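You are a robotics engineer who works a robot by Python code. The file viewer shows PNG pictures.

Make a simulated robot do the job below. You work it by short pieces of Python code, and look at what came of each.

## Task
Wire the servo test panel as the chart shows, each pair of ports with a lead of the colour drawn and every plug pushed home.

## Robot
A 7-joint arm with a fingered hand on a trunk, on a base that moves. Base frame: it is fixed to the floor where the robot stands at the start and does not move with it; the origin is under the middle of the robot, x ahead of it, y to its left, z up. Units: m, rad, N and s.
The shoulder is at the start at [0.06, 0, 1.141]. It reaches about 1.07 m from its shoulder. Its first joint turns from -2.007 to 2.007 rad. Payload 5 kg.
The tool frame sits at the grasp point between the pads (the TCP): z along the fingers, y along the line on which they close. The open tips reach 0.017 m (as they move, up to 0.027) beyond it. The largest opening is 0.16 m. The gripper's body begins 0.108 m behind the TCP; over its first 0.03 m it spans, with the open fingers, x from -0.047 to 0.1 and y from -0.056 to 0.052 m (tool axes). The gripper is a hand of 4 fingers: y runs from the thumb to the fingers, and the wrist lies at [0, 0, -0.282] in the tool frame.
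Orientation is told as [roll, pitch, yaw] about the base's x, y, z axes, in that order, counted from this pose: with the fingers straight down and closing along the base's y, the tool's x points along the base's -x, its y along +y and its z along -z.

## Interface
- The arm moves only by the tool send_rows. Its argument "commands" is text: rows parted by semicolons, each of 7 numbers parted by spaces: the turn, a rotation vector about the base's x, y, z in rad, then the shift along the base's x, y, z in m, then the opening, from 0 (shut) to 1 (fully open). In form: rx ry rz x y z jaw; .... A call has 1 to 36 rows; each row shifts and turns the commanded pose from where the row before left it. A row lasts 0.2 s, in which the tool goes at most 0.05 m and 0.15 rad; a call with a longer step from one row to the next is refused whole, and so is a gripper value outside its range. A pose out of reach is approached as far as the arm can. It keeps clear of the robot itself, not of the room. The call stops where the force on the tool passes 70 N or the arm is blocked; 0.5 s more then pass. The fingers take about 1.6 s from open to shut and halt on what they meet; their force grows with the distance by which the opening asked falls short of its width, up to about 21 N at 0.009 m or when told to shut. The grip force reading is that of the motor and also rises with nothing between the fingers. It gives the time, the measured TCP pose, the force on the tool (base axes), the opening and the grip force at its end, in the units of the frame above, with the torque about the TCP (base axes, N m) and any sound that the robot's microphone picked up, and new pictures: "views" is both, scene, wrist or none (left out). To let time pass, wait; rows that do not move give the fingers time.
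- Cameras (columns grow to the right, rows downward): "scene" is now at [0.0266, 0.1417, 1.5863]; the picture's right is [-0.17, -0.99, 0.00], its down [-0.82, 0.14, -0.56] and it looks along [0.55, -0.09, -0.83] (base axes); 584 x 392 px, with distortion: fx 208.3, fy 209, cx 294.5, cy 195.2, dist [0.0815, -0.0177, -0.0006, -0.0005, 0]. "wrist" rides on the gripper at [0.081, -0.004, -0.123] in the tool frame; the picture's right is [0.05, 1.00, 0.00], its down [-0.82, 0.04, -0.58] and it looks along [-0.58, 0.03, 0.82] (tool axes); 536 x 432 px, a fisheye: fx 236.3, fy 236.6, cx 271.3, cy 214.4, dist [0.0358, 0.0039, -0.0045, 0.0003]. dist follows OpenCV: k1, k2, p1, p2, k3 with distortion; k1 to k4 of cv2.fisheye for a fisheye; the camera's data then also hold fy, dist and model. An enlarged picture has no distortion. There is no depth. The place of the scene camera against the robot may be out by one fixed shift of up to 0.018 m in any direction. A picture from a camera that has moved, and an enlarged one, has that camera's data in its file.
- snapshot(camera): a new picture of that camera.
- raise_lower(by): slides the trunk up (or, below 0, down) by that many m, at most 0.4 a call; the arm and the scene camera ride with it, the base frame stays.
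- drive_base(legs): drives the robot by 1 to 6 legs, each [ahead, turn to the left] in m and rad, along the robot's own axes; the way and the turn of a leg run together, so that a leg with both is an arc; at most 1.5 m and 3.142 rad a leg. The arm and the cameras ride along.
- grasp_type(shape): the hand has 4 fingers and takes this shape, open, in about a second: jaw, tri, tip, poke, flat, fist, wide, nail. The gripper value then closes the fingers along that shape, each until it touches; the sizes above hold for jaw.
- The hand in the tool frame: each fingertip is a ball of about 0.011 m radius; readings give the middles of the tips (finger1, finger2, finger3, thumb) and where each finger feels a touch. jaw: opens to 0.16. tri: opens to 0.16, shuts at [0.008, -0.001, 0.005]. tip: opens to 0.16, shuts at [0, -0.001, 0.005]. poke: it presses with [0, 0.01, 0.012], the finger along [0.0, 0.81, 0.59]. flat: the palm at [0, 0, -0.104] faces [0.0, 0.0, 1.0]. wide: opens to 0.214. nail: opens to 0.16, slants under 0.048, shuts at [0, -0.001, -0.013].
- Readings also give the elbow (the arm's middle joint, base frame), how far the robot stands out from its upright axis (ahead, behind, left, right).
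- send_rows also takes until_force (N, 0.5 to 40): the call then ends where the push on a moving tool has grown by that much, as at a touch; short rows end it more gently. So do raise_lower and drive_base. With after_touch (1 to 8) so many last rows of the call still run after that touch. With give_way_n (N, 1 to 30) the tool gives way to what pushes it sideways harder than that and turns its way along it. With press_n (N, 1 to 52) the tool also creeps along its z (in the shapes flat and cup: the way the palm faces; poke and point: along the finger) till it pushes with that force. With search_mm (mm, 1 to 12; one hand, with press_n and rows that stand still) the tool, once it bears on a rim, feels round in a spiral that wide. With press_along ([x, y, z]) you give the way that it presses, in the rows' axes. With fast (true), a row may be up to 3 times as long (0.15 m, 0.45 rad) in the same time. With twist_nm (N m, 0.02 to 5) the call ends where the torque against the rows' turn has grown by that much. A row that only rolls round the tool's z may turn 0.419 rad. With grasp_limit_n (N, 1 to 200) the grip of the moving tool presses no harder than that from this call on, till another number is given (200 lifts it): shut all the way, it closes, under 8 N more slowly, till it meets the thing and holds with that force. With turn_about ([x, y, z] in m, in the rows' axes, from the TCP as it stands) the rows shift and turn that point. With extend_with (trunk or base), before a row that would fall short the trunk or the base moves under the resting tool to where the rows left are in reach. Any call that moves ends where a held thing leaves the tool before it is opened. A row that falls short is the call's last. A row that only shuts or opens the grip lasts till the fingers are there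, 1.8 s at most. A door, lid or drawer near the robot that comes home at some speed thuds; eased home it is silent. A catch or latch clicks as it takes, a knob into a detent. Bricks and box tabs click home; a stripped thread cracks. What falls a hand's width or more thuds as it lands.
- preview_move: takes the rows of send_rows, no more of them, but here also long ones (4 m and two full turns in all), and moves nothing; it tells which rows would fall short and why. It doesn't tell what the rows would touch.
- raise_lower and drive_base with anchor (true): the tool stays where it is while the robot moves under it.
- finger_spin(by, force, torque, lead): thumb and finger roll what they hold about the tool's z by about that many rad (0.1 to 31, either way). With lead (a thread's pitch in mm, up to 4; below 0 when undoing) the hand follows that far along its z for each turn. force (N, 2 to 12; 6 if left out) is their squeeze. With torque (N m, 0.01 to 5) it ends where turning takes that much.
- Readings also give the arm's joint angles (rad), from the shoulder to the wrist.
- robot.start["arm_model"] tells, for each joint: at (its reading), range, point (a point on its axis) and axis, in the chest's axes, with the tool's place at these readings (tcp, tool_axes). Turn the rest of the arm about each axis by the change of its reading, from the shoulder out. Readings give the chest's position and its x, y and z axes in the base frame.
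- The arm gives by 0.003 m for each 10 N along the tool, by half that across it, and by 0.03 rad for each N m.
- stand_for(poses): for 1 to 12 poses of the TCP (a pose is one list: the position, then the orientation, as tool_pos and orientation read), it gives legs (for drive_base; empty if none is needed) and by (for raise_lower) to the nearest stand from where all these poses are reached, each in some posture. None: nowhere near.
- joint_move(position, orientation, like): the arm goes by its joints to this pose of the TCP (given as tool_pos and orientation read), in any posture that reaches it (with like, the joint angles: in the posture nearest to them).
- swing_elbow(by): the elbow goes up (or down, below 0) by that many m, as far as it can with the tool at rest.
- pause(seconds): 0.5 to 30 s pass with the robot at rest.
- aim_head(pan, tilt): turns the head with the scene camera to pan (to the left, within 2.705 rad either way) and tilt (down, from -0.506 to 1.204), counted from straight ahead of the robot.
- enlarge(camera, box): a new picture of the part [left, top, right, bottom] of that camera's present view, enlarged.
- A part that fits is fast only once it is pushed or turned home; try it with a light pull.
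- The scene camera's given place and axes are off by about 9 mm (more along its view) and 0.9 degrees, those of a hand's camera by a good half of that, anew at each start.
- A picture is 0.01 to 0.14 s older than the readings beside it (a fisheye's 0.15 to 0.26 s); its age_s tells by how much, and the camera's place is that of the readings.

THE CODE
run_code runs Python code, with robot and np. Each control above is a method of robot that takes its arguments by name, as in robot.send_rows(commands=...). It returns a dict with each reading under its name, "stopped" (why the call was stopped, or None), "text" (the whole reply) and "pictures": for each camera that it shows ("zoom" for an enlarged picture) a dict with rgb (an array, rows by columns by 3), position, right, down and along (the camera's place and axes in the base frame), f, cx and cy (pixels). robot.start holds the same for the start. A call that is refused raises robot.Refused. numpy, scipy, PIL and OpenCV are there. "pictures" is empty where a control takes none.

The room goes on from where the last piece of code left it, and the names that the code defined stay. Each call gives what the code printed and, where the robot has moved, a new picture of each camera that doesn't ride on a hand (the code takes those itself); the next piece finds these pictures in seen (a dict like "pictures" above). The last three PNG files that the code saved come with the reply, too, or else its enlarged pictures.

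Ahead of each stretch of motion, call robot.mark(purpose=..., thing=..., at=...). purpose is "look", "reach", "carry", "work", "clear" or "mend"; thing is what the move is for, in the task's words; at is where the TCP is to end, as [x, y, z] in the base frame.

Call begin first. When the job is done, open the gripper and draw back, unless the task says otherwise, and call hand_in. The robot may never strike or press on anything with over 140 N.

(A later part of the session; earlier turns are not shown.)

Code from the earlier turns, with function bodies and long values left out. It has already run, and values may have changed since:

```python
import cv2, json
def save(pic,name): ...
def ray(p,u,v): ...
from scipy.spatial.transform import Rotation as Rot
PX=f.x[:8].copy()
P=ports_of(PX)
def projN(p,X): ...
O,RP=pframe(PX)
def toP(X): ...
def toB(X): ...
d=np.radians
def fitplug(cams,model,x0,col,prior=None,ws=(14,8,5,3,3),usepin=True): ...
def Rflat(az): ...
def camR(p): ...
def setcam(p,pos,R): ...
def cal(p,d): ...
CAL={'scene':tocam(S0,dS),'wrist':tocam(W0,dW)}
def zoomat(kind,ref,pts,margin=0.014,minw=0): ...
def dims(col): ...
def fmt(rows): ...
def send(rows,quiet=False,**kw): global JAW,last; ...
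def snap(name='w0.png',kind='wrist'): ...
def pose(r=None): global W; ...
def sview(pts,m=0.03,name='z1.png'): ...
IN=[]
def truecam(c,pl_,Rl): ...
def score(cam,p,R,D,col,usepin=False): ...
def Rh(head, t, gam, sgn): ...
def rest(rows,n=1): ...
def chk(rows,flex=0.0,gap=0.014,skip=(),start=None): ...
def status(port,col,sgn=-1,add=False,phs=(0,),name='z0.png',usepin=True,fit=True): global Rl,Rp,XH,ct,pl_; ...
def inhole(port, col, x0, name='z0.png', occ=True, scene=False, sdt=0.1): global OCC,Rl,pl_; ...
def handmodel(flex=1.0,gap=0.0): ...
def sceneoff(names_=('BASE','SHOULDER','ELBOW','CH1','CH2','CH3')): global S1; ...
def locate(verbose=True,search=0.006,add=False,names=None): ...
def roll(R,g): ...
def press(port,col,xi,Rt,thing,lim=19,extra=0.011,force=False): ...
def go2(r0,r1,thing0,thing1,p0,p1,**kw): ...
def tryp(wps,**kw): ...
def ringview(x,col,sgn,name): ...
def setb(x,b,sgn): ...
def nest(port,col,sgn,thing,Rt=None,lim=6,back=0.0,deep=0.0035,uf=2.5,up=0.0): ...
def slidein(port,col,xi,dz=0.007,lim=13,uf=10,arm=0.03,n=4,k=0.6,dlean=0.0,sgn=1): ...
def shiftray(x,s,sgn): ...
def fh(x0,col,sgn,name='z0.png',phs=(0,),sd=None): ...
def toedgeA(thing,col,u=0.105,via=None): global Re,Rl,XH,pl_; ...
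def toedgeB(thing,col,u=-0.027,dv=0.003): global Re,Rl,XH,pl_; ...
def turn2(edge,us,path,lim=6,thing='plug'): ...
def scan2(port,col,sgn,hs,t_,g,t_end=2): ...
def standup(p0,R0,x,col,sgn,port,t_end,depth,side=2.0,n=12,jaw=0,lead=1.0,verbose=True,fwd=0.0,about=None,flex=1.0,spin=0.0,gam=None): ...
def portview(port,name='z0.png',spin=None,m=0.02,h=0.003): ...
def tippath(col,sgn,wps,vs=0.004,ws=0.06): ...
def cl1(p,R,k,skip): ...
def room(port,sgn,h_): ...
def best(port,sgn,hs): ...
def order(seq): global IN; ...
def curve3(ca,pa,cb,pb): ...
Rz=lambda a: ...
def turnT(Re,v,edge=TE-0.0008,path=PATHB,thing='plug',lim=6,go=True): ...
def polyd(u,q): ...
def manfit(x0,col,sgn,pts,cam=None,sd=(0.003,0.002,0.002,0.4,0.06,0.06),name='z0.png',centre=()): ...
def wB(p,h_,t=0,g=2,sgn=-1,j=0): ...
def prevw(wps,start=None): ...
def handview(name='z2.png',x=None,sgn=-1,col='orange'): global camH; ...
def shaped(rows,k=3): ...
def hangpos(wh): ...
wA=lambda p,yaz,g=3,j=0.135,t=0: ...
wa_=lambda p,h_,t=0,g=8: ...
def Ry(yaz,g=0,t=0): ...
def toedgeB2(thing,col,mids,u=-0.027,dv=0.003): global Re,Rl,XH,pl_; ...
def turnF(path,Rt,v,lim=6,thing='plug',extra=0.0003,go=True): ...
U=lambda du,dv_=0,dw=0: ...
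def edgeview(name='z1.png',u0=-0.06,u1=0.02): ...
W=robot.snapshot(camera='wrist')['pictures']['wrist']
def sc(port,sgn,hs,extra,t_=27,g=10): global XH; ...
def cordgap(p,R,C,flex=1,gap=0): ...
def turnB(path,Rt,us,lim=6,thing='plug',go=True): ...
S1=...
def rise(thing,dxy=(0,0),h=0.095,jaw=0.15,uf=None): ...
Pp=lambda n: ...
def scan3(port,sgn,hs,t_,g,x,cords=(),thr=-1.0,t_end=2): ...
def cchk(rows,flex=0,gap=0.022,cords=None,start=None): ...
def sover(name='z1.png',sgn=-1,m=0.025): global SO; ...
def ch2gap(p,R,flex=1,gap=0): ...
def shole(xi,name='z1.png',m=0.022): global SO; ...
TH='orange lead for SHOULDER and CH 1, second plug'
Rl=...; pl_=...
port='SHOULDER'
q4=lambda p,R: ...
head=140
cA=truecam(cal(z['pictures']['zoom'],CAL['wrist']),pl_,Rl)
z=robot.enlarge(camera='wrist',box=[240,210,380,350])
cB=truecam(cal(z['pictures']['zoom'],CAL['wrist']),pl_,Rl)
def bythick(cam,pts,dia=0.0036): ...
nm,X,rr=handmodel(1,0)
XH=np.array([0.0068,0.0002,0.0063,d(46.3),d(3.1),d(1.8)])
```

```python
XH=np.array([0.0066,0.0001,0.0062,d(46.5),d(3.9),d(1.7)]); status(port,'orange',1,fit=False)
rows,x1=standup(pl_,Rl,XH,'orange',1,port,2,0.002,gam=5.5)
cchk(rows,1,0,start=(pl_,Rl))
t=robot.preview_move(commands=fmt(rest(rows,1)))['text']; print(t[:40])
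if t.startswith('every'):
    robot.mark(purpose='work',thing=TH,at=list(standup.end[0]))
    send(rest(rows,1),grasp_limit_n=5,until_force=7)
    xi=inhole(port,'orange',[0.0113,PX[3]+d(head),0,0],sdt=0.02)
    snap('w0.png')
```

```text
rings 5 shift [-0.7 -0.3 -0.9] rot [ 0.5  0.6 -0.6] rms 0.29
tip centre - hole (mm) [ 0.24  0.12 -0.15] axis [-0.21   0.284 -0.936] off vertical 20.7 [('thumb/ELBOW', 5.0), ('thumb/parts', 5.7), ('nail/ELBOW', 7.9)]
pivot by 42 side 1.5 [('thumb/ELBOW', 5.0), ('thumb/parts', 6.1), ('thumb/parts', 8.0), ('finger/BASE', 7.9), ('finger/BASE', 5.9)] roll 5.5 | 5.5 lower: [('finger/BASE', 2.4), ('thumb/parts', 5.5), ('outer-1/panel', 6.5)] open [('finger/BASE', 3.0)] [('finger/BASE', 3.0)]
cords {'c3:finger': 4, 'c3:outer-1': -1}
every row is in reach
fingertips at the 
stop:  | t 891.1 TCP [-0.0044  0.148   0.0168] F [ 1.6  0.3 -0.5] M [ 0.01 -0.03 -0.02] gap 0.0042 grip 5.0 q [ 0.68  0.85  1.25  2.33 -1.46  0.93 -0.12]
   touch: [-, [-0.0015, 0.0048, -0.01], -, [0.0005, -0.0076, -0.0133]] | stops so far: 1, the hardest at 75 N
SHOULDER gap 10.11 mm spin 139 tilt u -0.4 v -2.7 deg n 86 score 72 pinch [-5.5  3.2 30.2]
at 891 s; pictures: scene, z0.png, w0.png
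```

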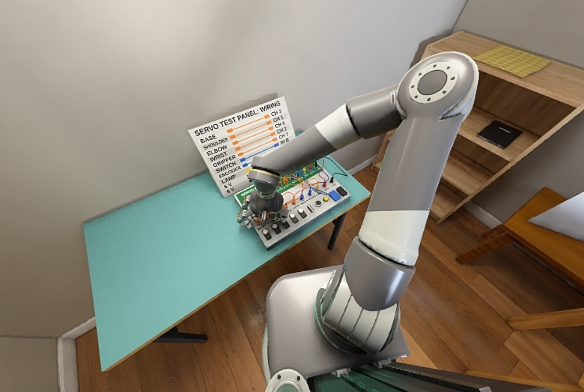

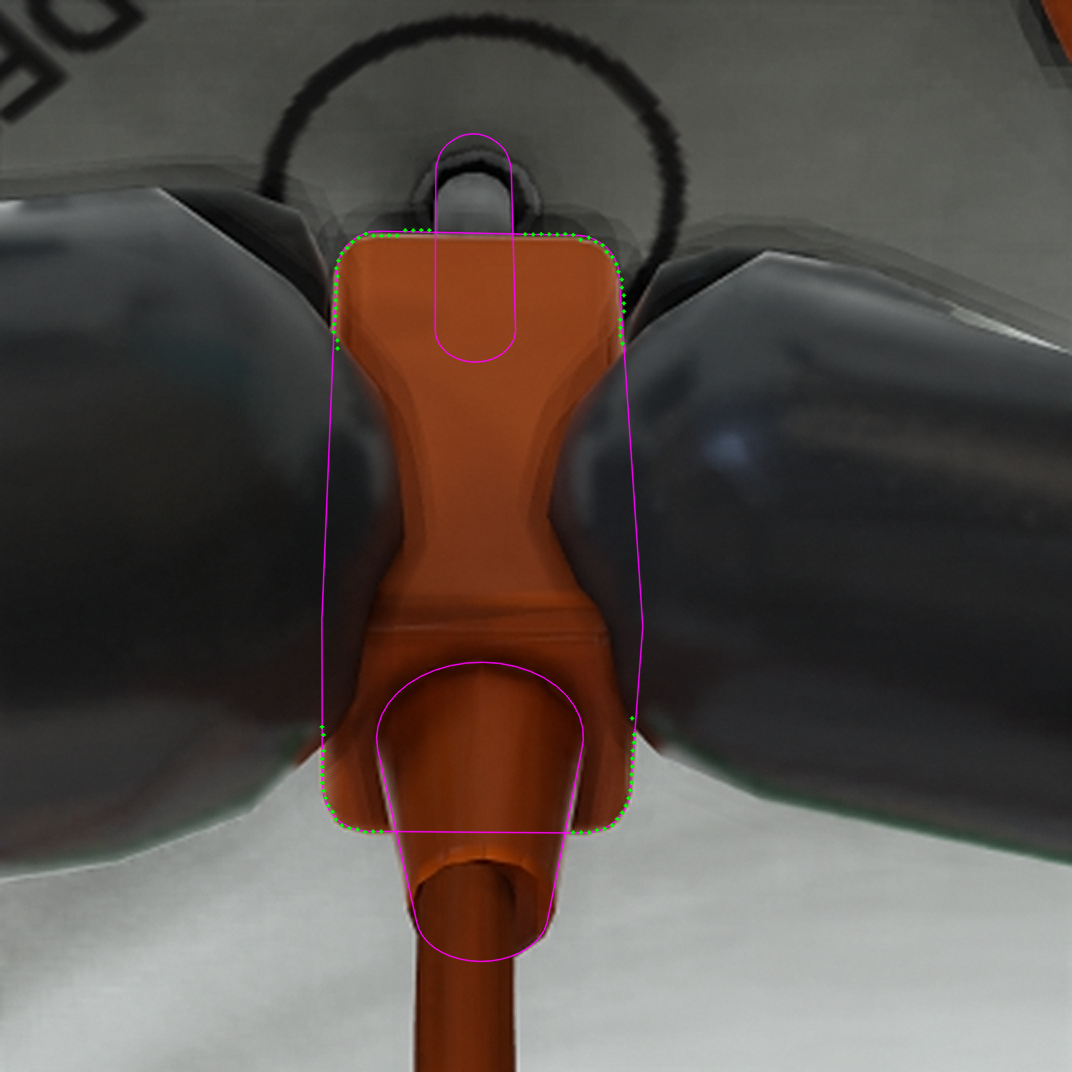

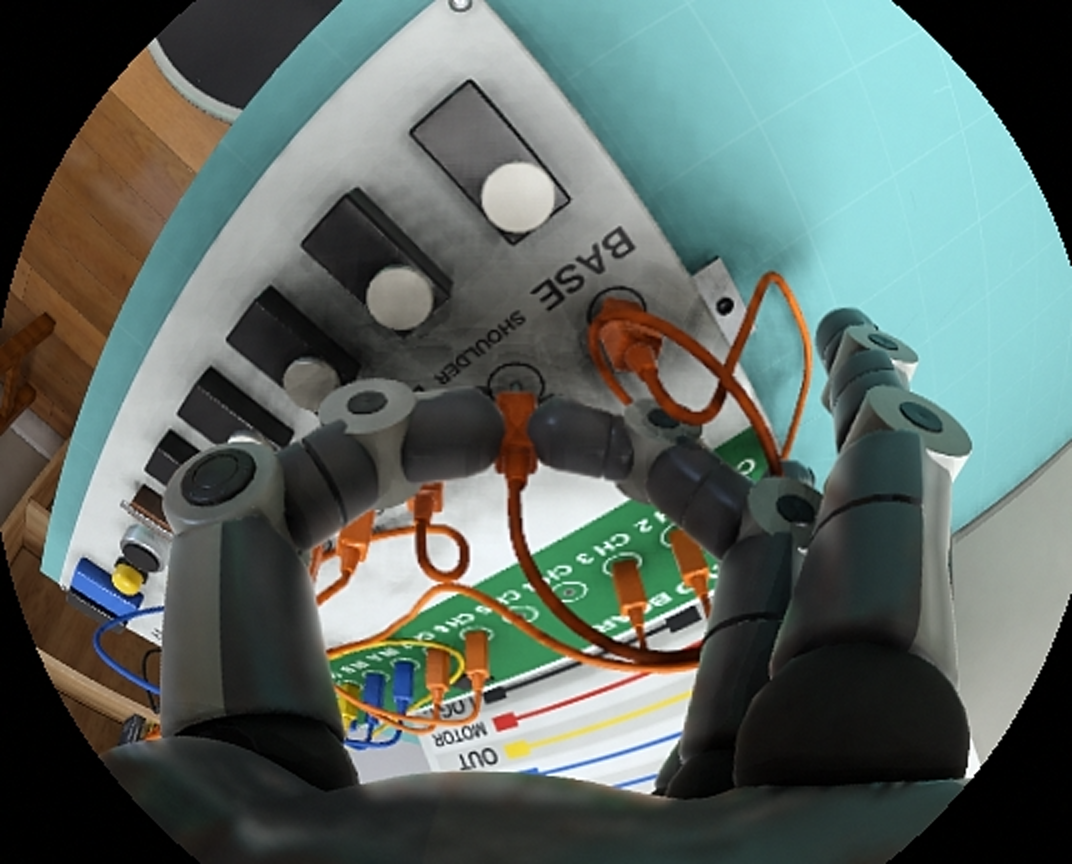

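```python
rows=slidein(port,'orange',xi,dz=0.0038,sgn=1,k=0.5,dlean=1)
send(rows,grasp_limit_n=13,until_force=10)
xi=inhole(port,'orange',[0.0065,xi[1],0,0],sdt=0.02)
snap('w0.png')
z=robot.enlarge(camera='wrist',box=[280,125,440,285]); save(cv2.resize(z['pictures']['zoom']['rgb'],None,fx=2,fy=2,interpolation=cv2.INTER_CUBIC),'z1.png'); cA=truecam(cal(z['pictures']['zoom'],CAL['wrist']),pl_,Rl)
```

```text
n 5 clear [('finger/BASE', 2.7), ('finger/BASE', 3.3), ('finger/BASE', 4.1)] end finger/BASE 2.7
lean 2.0 -> 1.0
stop:  | t 892.5 TCP [-0.0036  0.149   0.014 ] F [ 0.1 -0.5  2.3] M [-0.02 -0.    0.  ] gap 0.0041 grip 12.6 q [ 0.67  0.87  1.23  2.32 -1.44  0.94 -0.13]
   touch: [-, [-0.001, 0.0049, -0.0065], -, [-0.0011, -0.0069, -0.0076]] | stops so far: 1, the hardest at 75 N
SHOULDER gap 6.93 mm spin 138 tilt u -0.3 v -1.5 deg n 90 score 75 pinch [-5.   3.3 25.9]
at 892 s; pictures: scene, z0.png, w0.png, z1.png
```

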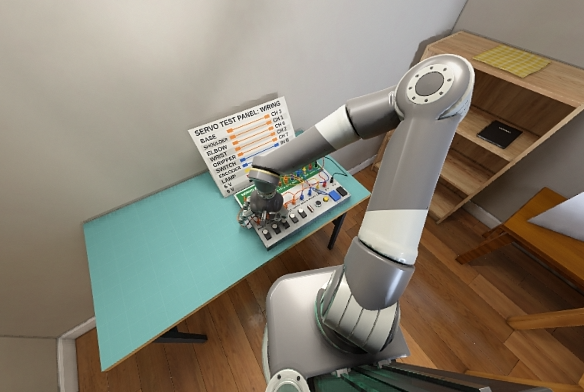

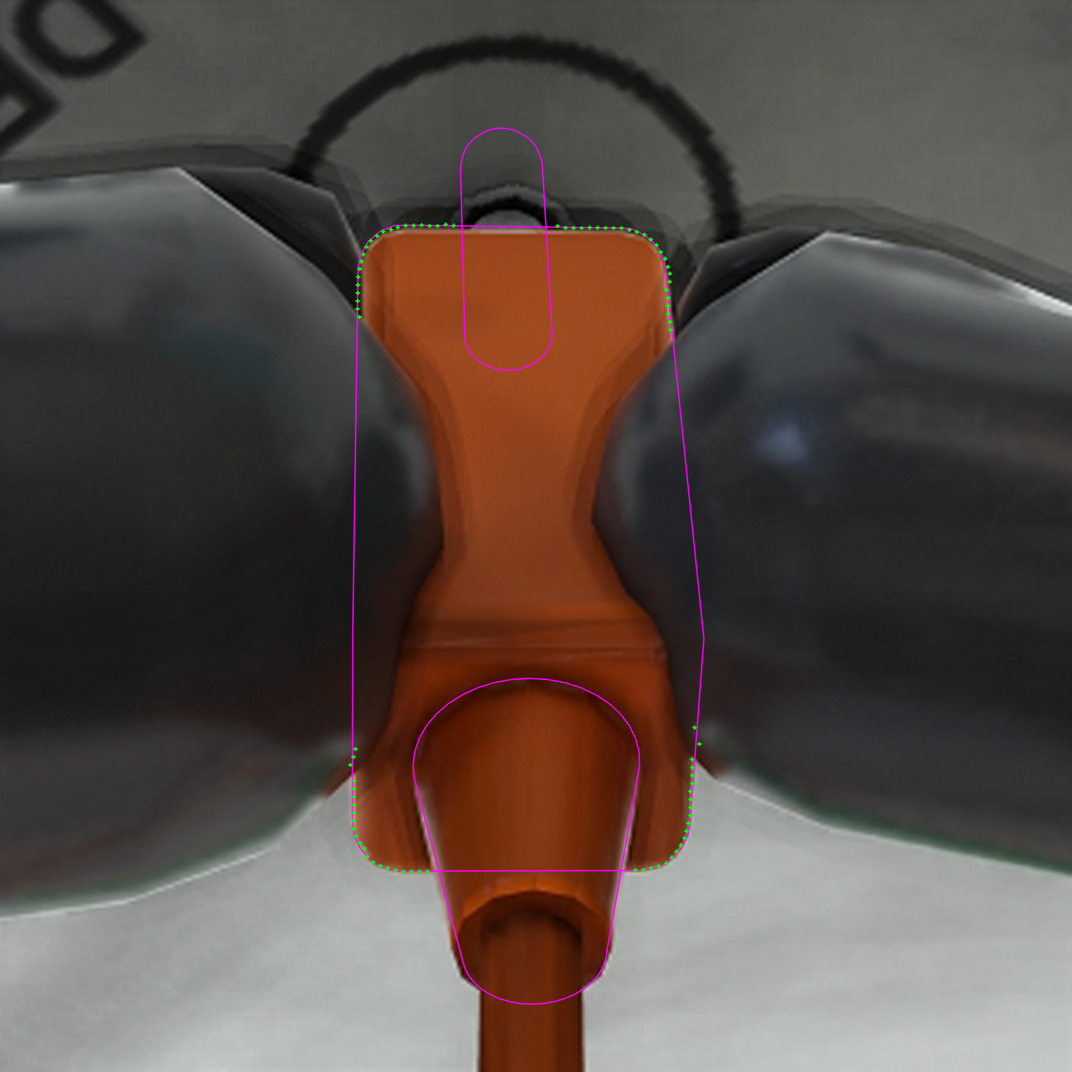

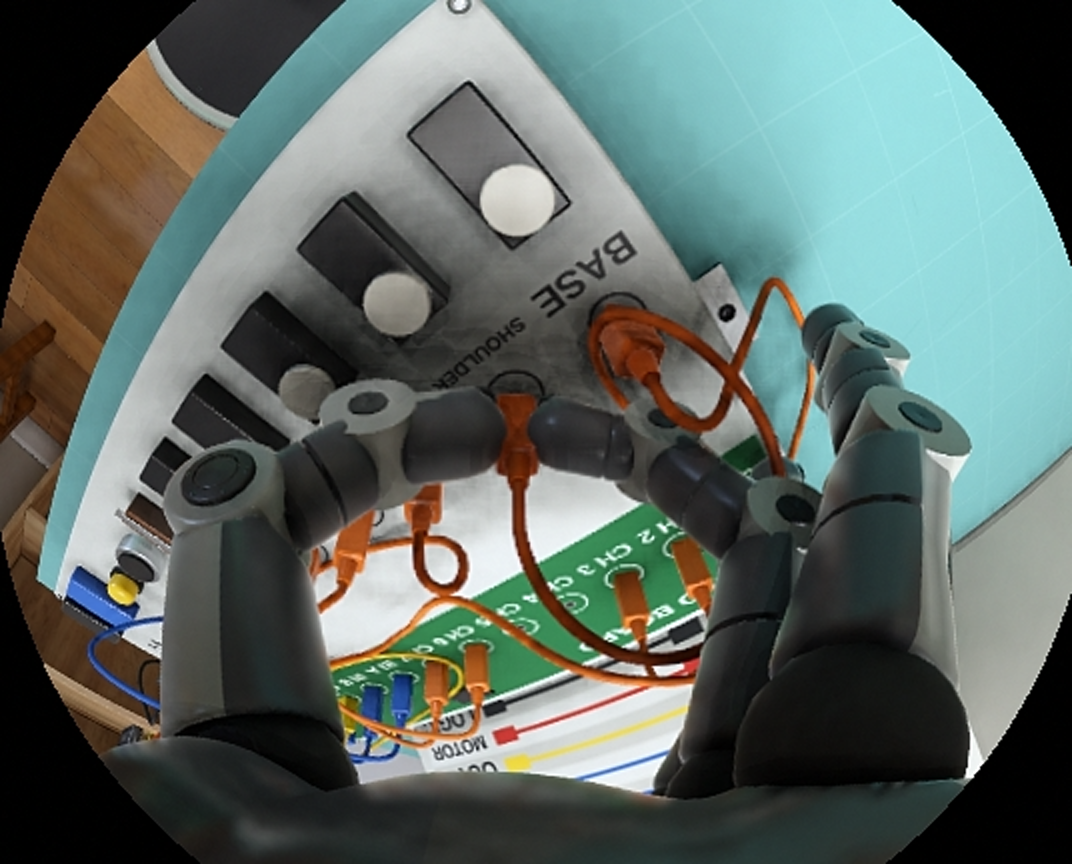

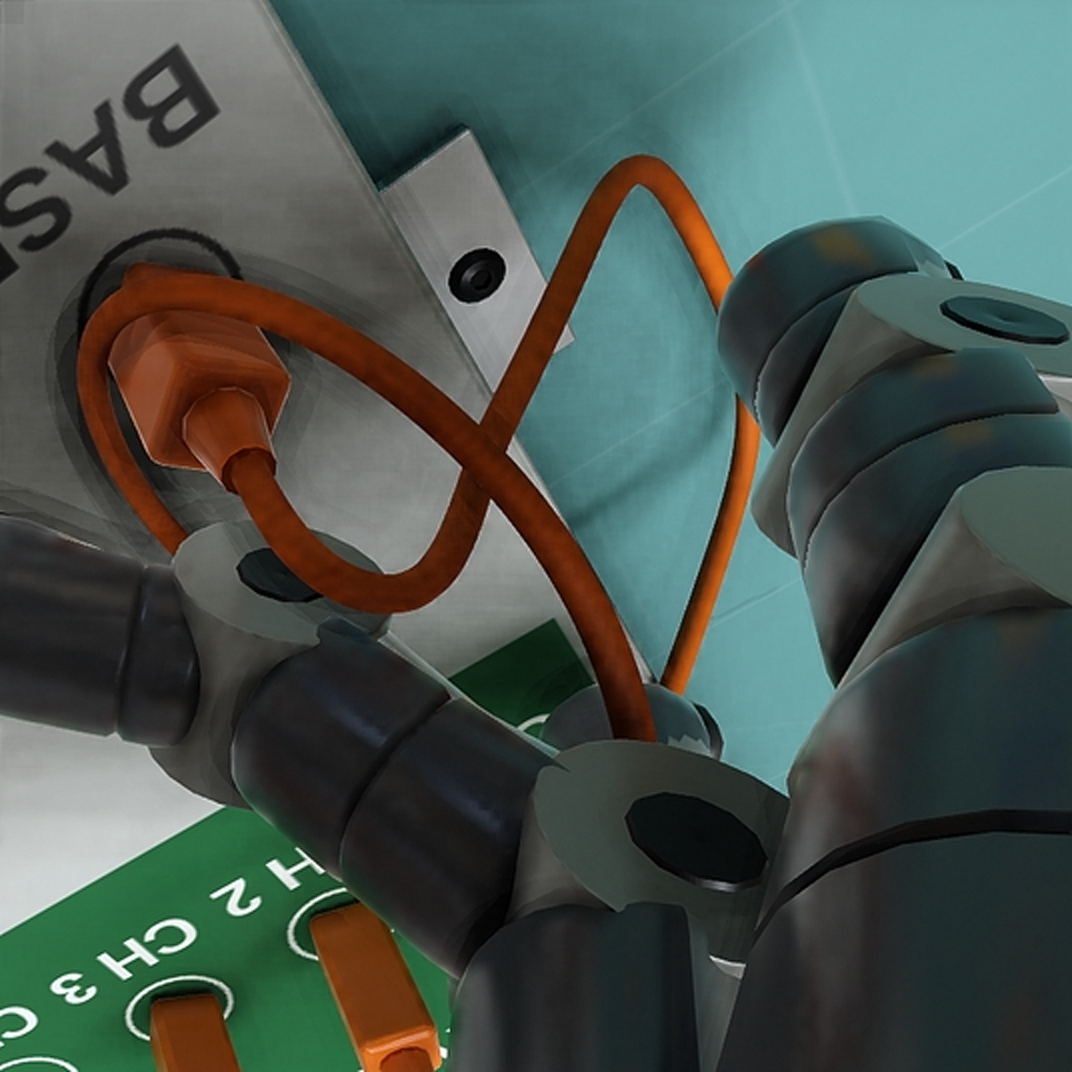

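```python
r=press(port,'orange',xi,Rh(head,0,3,1),TH)
snap('w0.png')
```

```text
n 5 clear [('finger/BASE', 3.9), ('finger/BASE', 6.7), ('finger/BASE', 10.0)] end thumb/ELBOW 12.9
stop:  | t 894.6 TCP [0.001  0.1466 0.0265] F [-0.4  0.6 -0.1] M [-0.01 -0.02  0.04] gap 0.0207 grip 0.0 q [ 0.66  0.85  1.25  2.27 -1.39  1.01 -0.23]
   mean force: [-0.26, -0.01, 0.15] | stops so far: 1, the hardest at 75 N
SHOULDER gap 6.29 mm spin 139 tilt u -0.2 v -1.7 deg n 155 score 128 pinch [-0.1  0.3 39.1]
stop: stopped in row 10: the force on the tool changed by as much as was ask | t 897.8 TCP [0.0018 0.1456 0.0194] F [-1.9  0.7  5.3] M [-0.05  0.02  0.01] gap 0.0031 grip 21.4 q [ 0.65  0.85  1.23  2.27 -1.4   0.99 -0.22]
   touch: [-, [0.0002, 0.0036, -0.0028], -, [-0.0008, -0.0078, -0.0031]] | heard: snap | stops so far: 1, the hardest at 75 N
SHOULDER gap 0.21 mm spin 139 tilt u -0.1 v -0.0 deg n 131 score 100 pinch [ 0.1  0.3 33.1]
['6V', 'MOTOR', '9V', 'LOGIC', 'OUT', 'LAMP', 'INB', 'SWITCH', 'INA', 'ENCODER', 'CH7', 'GRIPPER', 'CH6', 'ELBOW', 'CH3', 'BASE', 'CH2', 'WRIST', 'CH1', 'SHOULDER']
at 898 s; pictures: scene, z1.png, z0.png, w0.png
```

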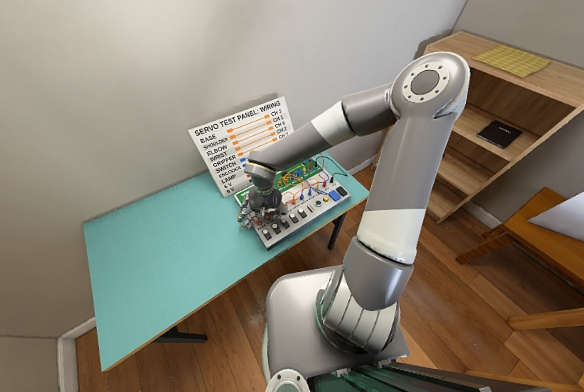

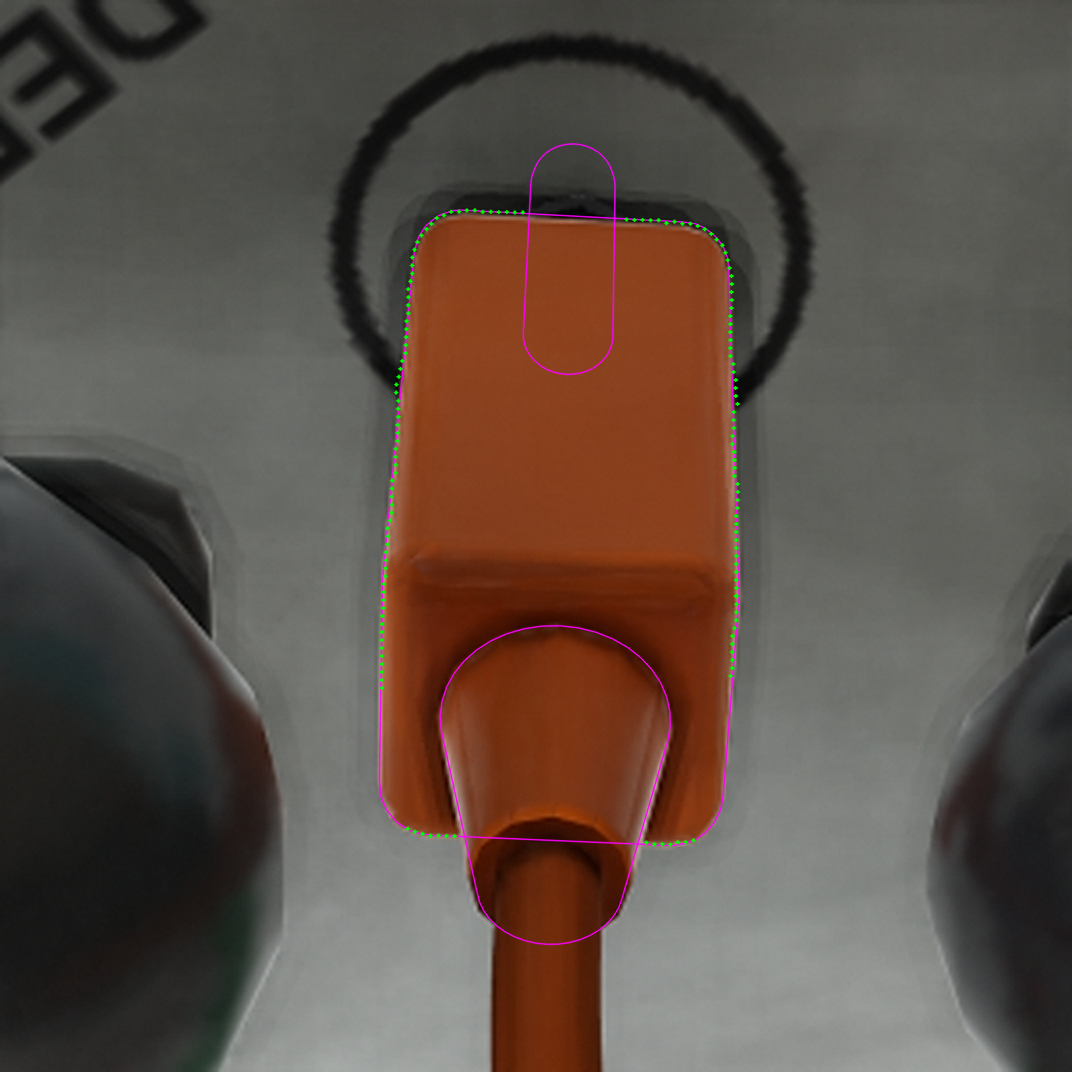

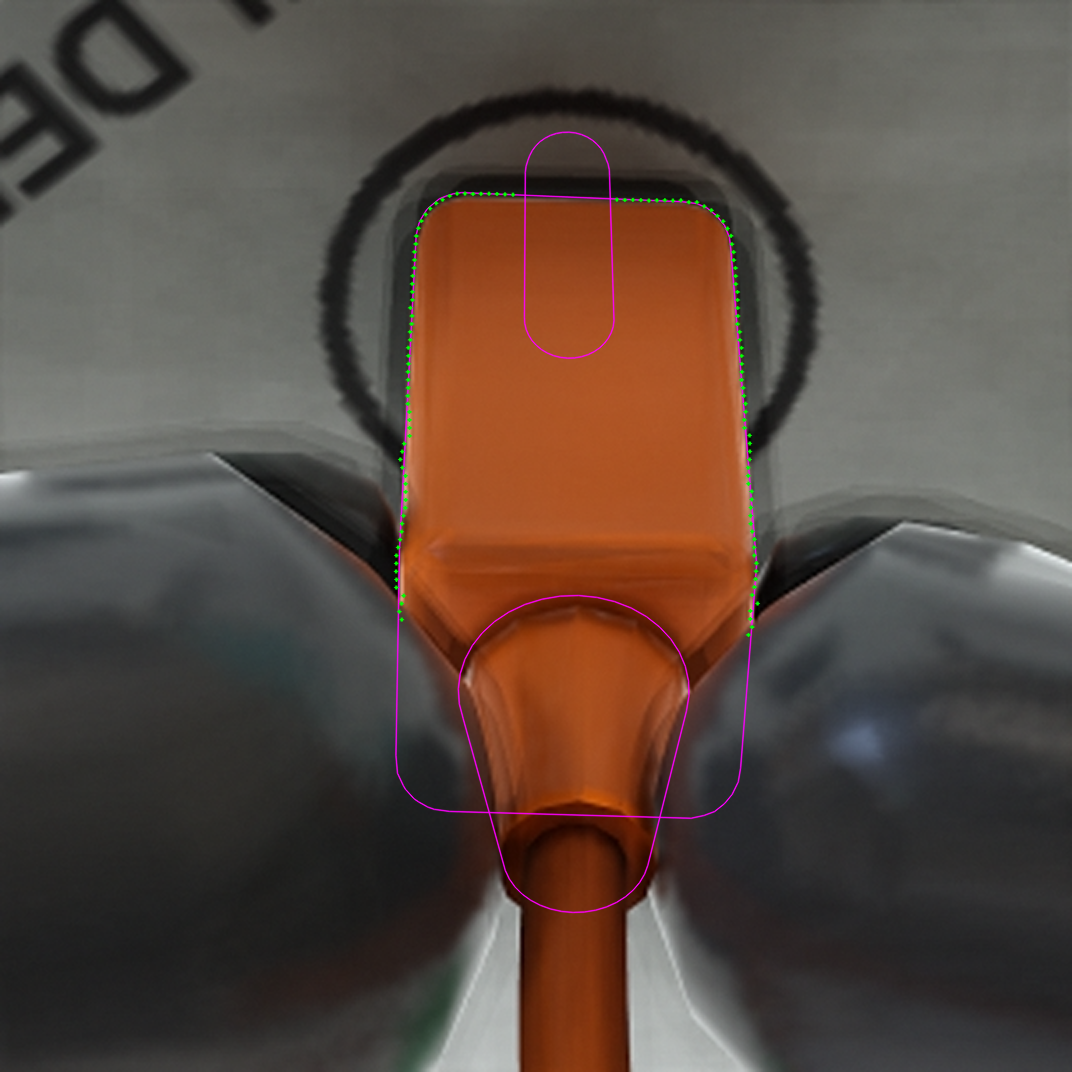

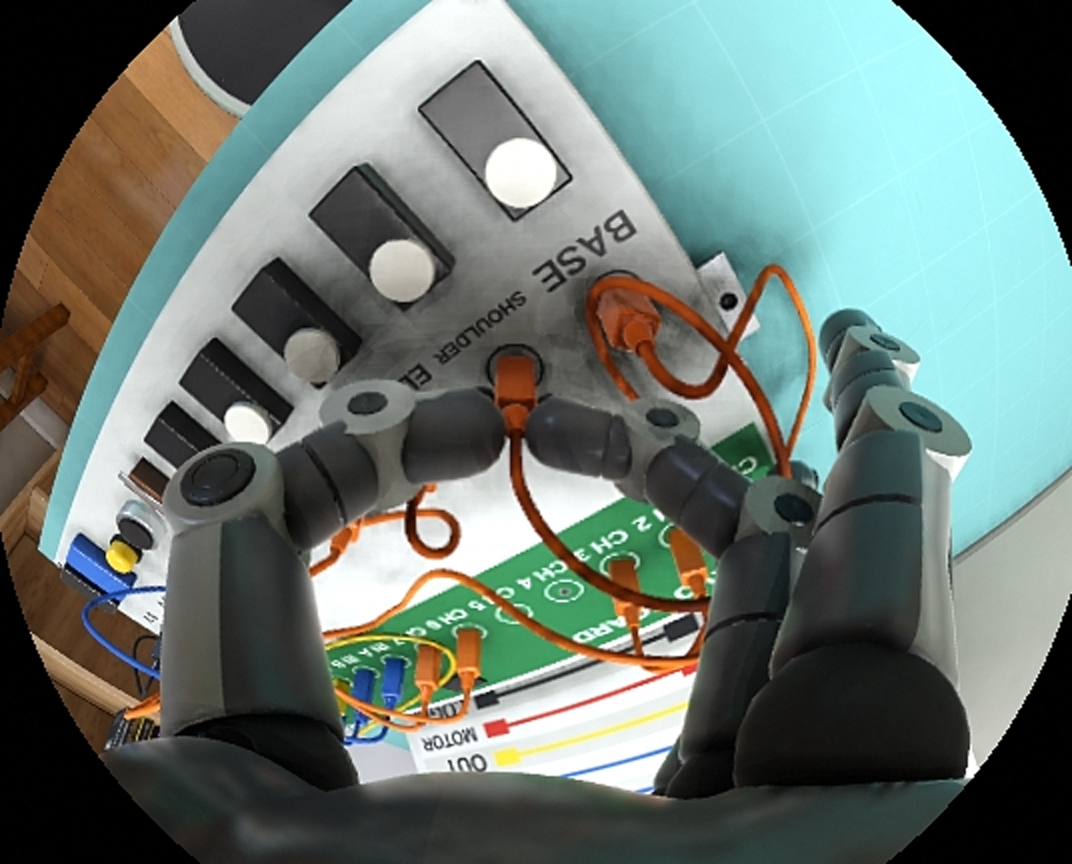

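```python
r=rise(TH,(0,0),0.095,uf=8)
SO=sceneoff(('CH4','CH5')); cs_=sview([toB([0.14,0.25,0.0]),toB([-0.05,0.05,0.05]),toB([0.12,0.05,0.1]),toB([-0.05,0.28,-0.03])],0.02,'z1.png')
```

```text
stop:  | t 902.4 TCP [0.0015 0.1448 0.1156] F [-0.1 -0.2  0.2] M [ 0.   -0.02  0.01] gap 0.0247 grip 0.1 q [ 0.82  0.74  1.49  2.23 -1.2   1.17 -0.43]
   stops so far: 1, the hardest at 75 N
[[0.0298, 0.1229, -0.0133], [0.0003, 0.0219, -0.0119], [-0.0305, 0.1252, -0.0152], [-0.0002, -0.0253, -0.0147]]
scene off [0. 0. 0.] 0
at 902 s; pictures: scene, w0.png, z1.png
```

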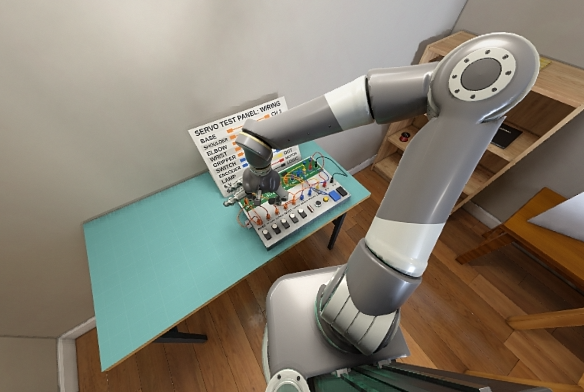

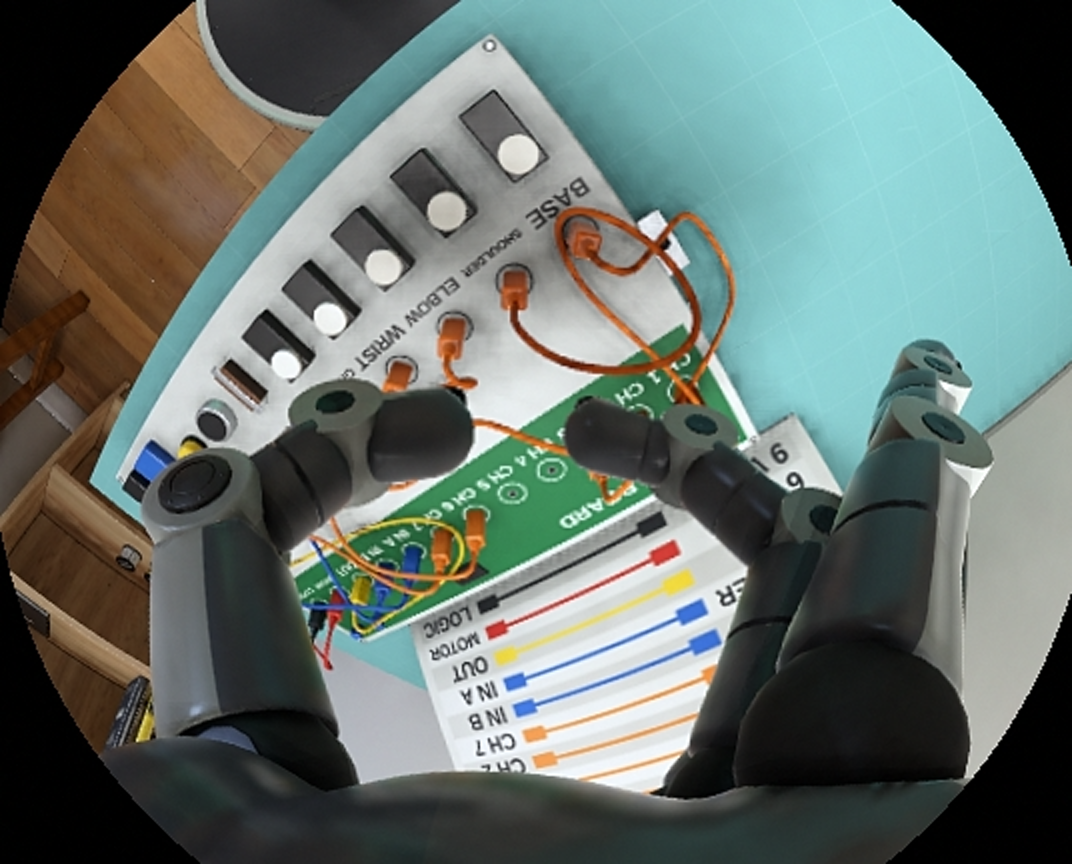

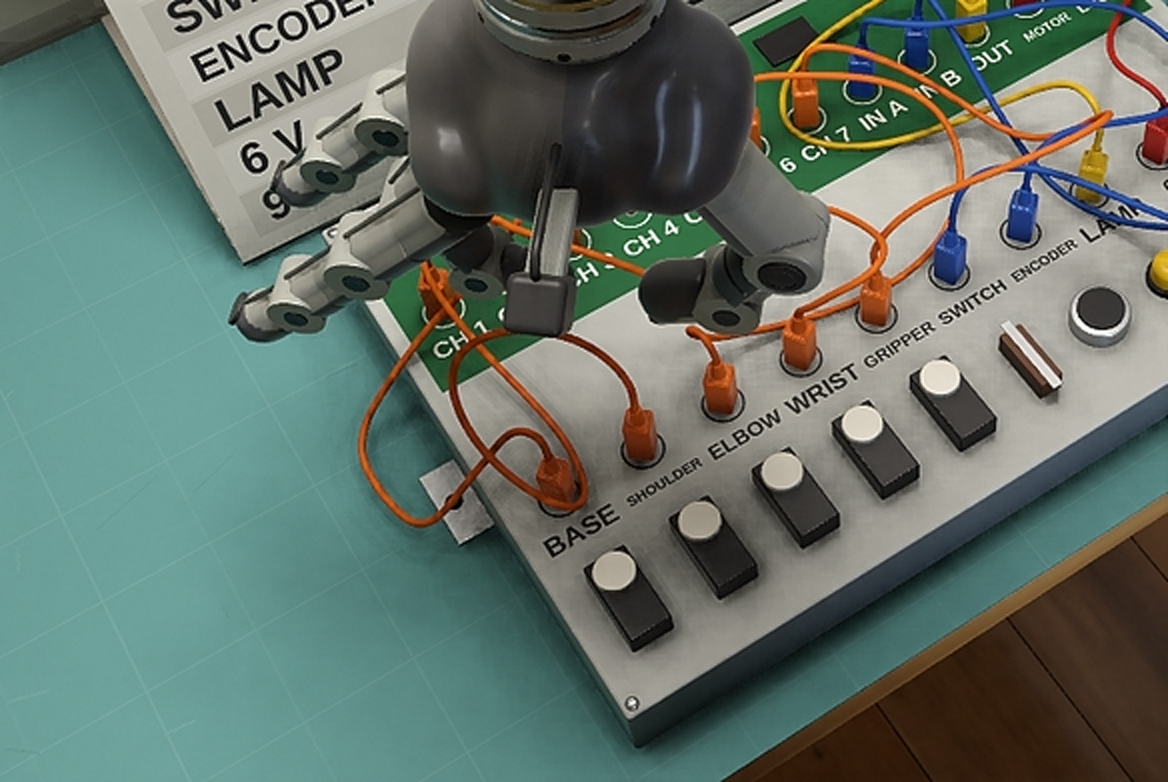

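```python
pc,Rc=pose(); pe=pc+RP@np.array([-0.02,0.01,0.15]); print(q4(pe,Rc))
wps=[(pc+RP@np.array([-0.002,0.001,0.045]),Rc,0.3),(pe,Rc,1.0)]
r1=tryp(wps,jaw0=0.15,vs=0.025); chk(r1,0,0.06)
t=robot.preview_move(commands=fmt(r1))['text']
if t.startswith('every'):
    robot.mark(purpose='clear',thing='servo test panel',at=list(pe))
    send(rest(r1,2),grasp_limit_n=200); snap('w0.png')
    SO=sceneoff(('CH4','CH5')); cs_=sview([toB([0.19,0.24,0.0]),toB([-0.1,0.22,0.0]),toB([0.19,-0.24,0.05]),toB([-0.1,-0.22,0.0])],0.01,'z1.png')
```

```text
2.096523788791766
11 every row is in reach

n 11 clear [('nail/ELBOW', 88.4), ('nail/ELBOW', 103.9), ('nail/ELBOW', 124.8)] end nail/BASE 232.0
stop:  | t 905.1 TCP [-0.0174  0.1558  0.2652] F [0.1 1.  0.4] M [ 0.04 -0.   -0.01] gap 0.1597 grip 0.0 q [ 1.08  0.64  1.91  2.09 -1.05  1.52 -0.69]
   mean force: [-0.26, 0.26, -0.01] | stops so far: 1, the hardest at 75 N
scene off [-0.9  0.3  0. ] 2
at 905 s; pictures: scene, w0.png, z1.png
```

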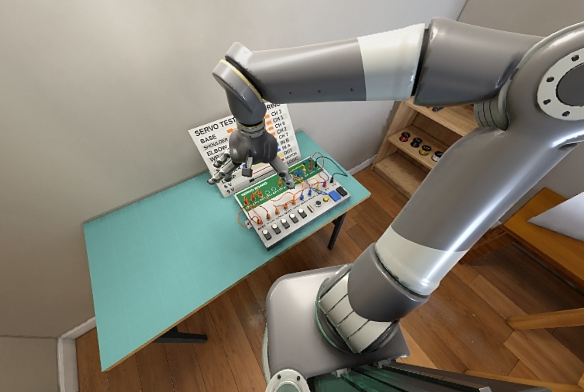

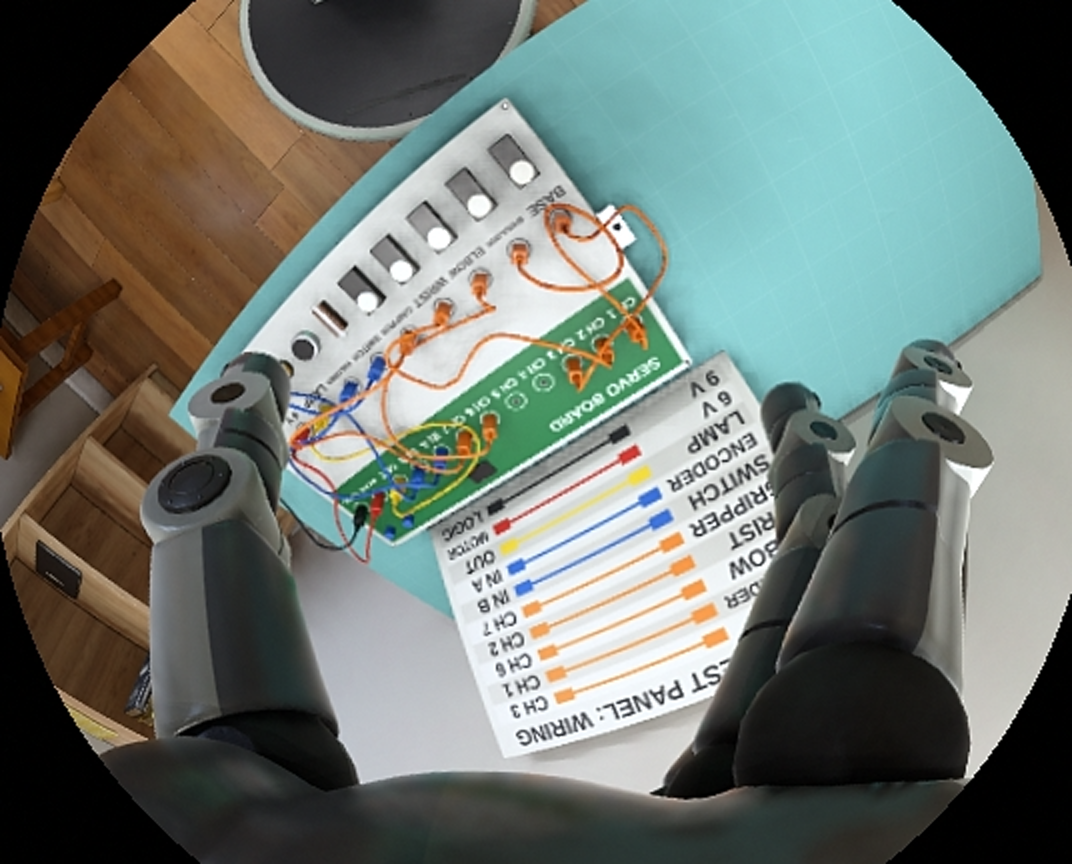

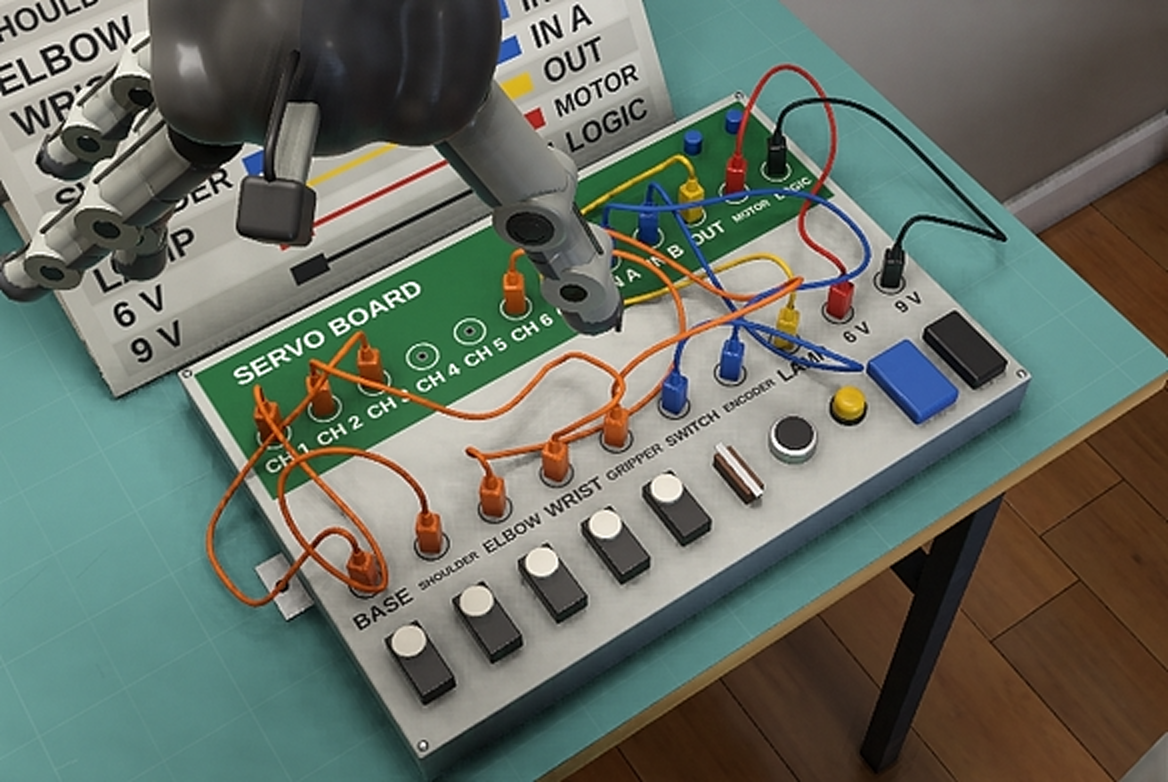

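```python
COL={'6V':'red','MOTOR':'red','9V':'black','LOGIC':'black','OUT':'yellow','LAMP':'yellow','INB':'blue','SWITCH':'blue','INA':'blue','ENCODER':'blue'}
pl_,Rl=locate()
tiles=[]
def gapfit(cam,n):
    col=COL.get(n,'orange'); best=None
    mdl=lambda x:(P[n]+[0,0,0.013+x[0]],Rflat(x[1])@Rot.from_euler('y',np.pi/2).as_matrix(),dims(col))
    for sp in (0,22,45,67):
      for h0 in (0,0.004):
        x0=np.array([h0,PX[3]+d(sp)])
        try: x,E,f=fitplug([cam],mdl,x0,col,prior=lambda x:(x-x0)/np.array([0.01,1]),ws=(10,6,4,3),usepin=False)
        except Exception as e: continue
        s_=score(cam,*mdl(x),col)
        if best is None or s_>best[0]: best=(s_,x)
    return best,mdl
OCC=[]
for n in IN:
    if n in ('CH7','INA'): cam=truecam(cal(zoomat('wrist',W,[P[n],P[n]+[0,0,0.035]],0.014,minw=30),CAL['wrist']),pl_,Rl)
    else:
        cam=cal(zoomat('scene',S1,[P[n],P[n]+[0,0,0.03]],0.02,minw=16),CAL['scene']); cam=setcam(cam,cam['position']-SO,camR(cam))
    b,mdl=gapfit(cam,n)
    print(n,None if b is None else ('gap %.1f mm score %.0f'%(b[1][0]*1000,b[0])))
    q=projN(cam,P[n]+[0,0,0.014]); rr_=np.linalg.norm(projN(cam,P[n]+[0,0,0.014]+np.array(cam['right'])*0.022)-q); im=cam['rgb']
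    M_=np.array([[130/rr_,0,130-q[0]*130/rr_],[0,130/rr_,130-q[1]*130/rr_]]); t_=cv2.warpAffine(im,M_,(260,260),flags=cv2.INTER_CUBIC)
    cv2.putText(t_,n,(4,20),cv2.FONT_HERSHEY_SIMPLEX,0.6,(255,0,255),2); tiles.append(t_)
save(np.vstack([np.hstack(tiles[i:i+5]) for i in range(0,20,5)]),'z0.png')
cs_=sview([toB([0.15,0.03,0.05]),toB([-0.03,0.03,0.0]),toB([0.15,-0.22,0.05]),toB([-0.03,-0.22,0.0])],0.005,'z1.png')
z=robot.enlarge(camera='wrist',box=[135,150,285,300]); save(cv2.resize(z['pictures']['zoom']['rgb'][::-1,::-1],None,fx=2,fy=2,interpolation=cv2.INTER_CUBIC),'z2.png')
```

```text
rings 14 shift [-0.2  0.6  0.2] rot [ 0.8 -1.4 -1.8] rms 0.26
6V gap 0.3 mm score 37
MOTOR gap 0.2 mm score 42
9V gap -0.5 mm score 36
LOGIC gap -4.7 mm score 22
OUT gap -0.3 mm score 26
LAMP gap 0.0 mm score 43
INB gap 0.3 mm score 38
SWITCH gap 0.4 mm score 41
INA gap -0.1 mm score 39
ENCODER gap 0.1 mm score 38
CH7 gap -0.4 mm score 49
GRIPPER gap 0.0 mm score 39
CH6 gap -0.1 mm score 45
ELBOW gap 0.5 mm score 41
CH3 gap 0.6 mm score 34
BASE gap 0.3 mm score 43
CH2 gap 0.4 mm score 39
WRIST gap 0.7 mm score 41
CH1 gap 1.2 mm score 38
SHOULDER gap 0.4 mm score 50
at 905 s; pictures: z0.png, z1.png, z2.png
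```

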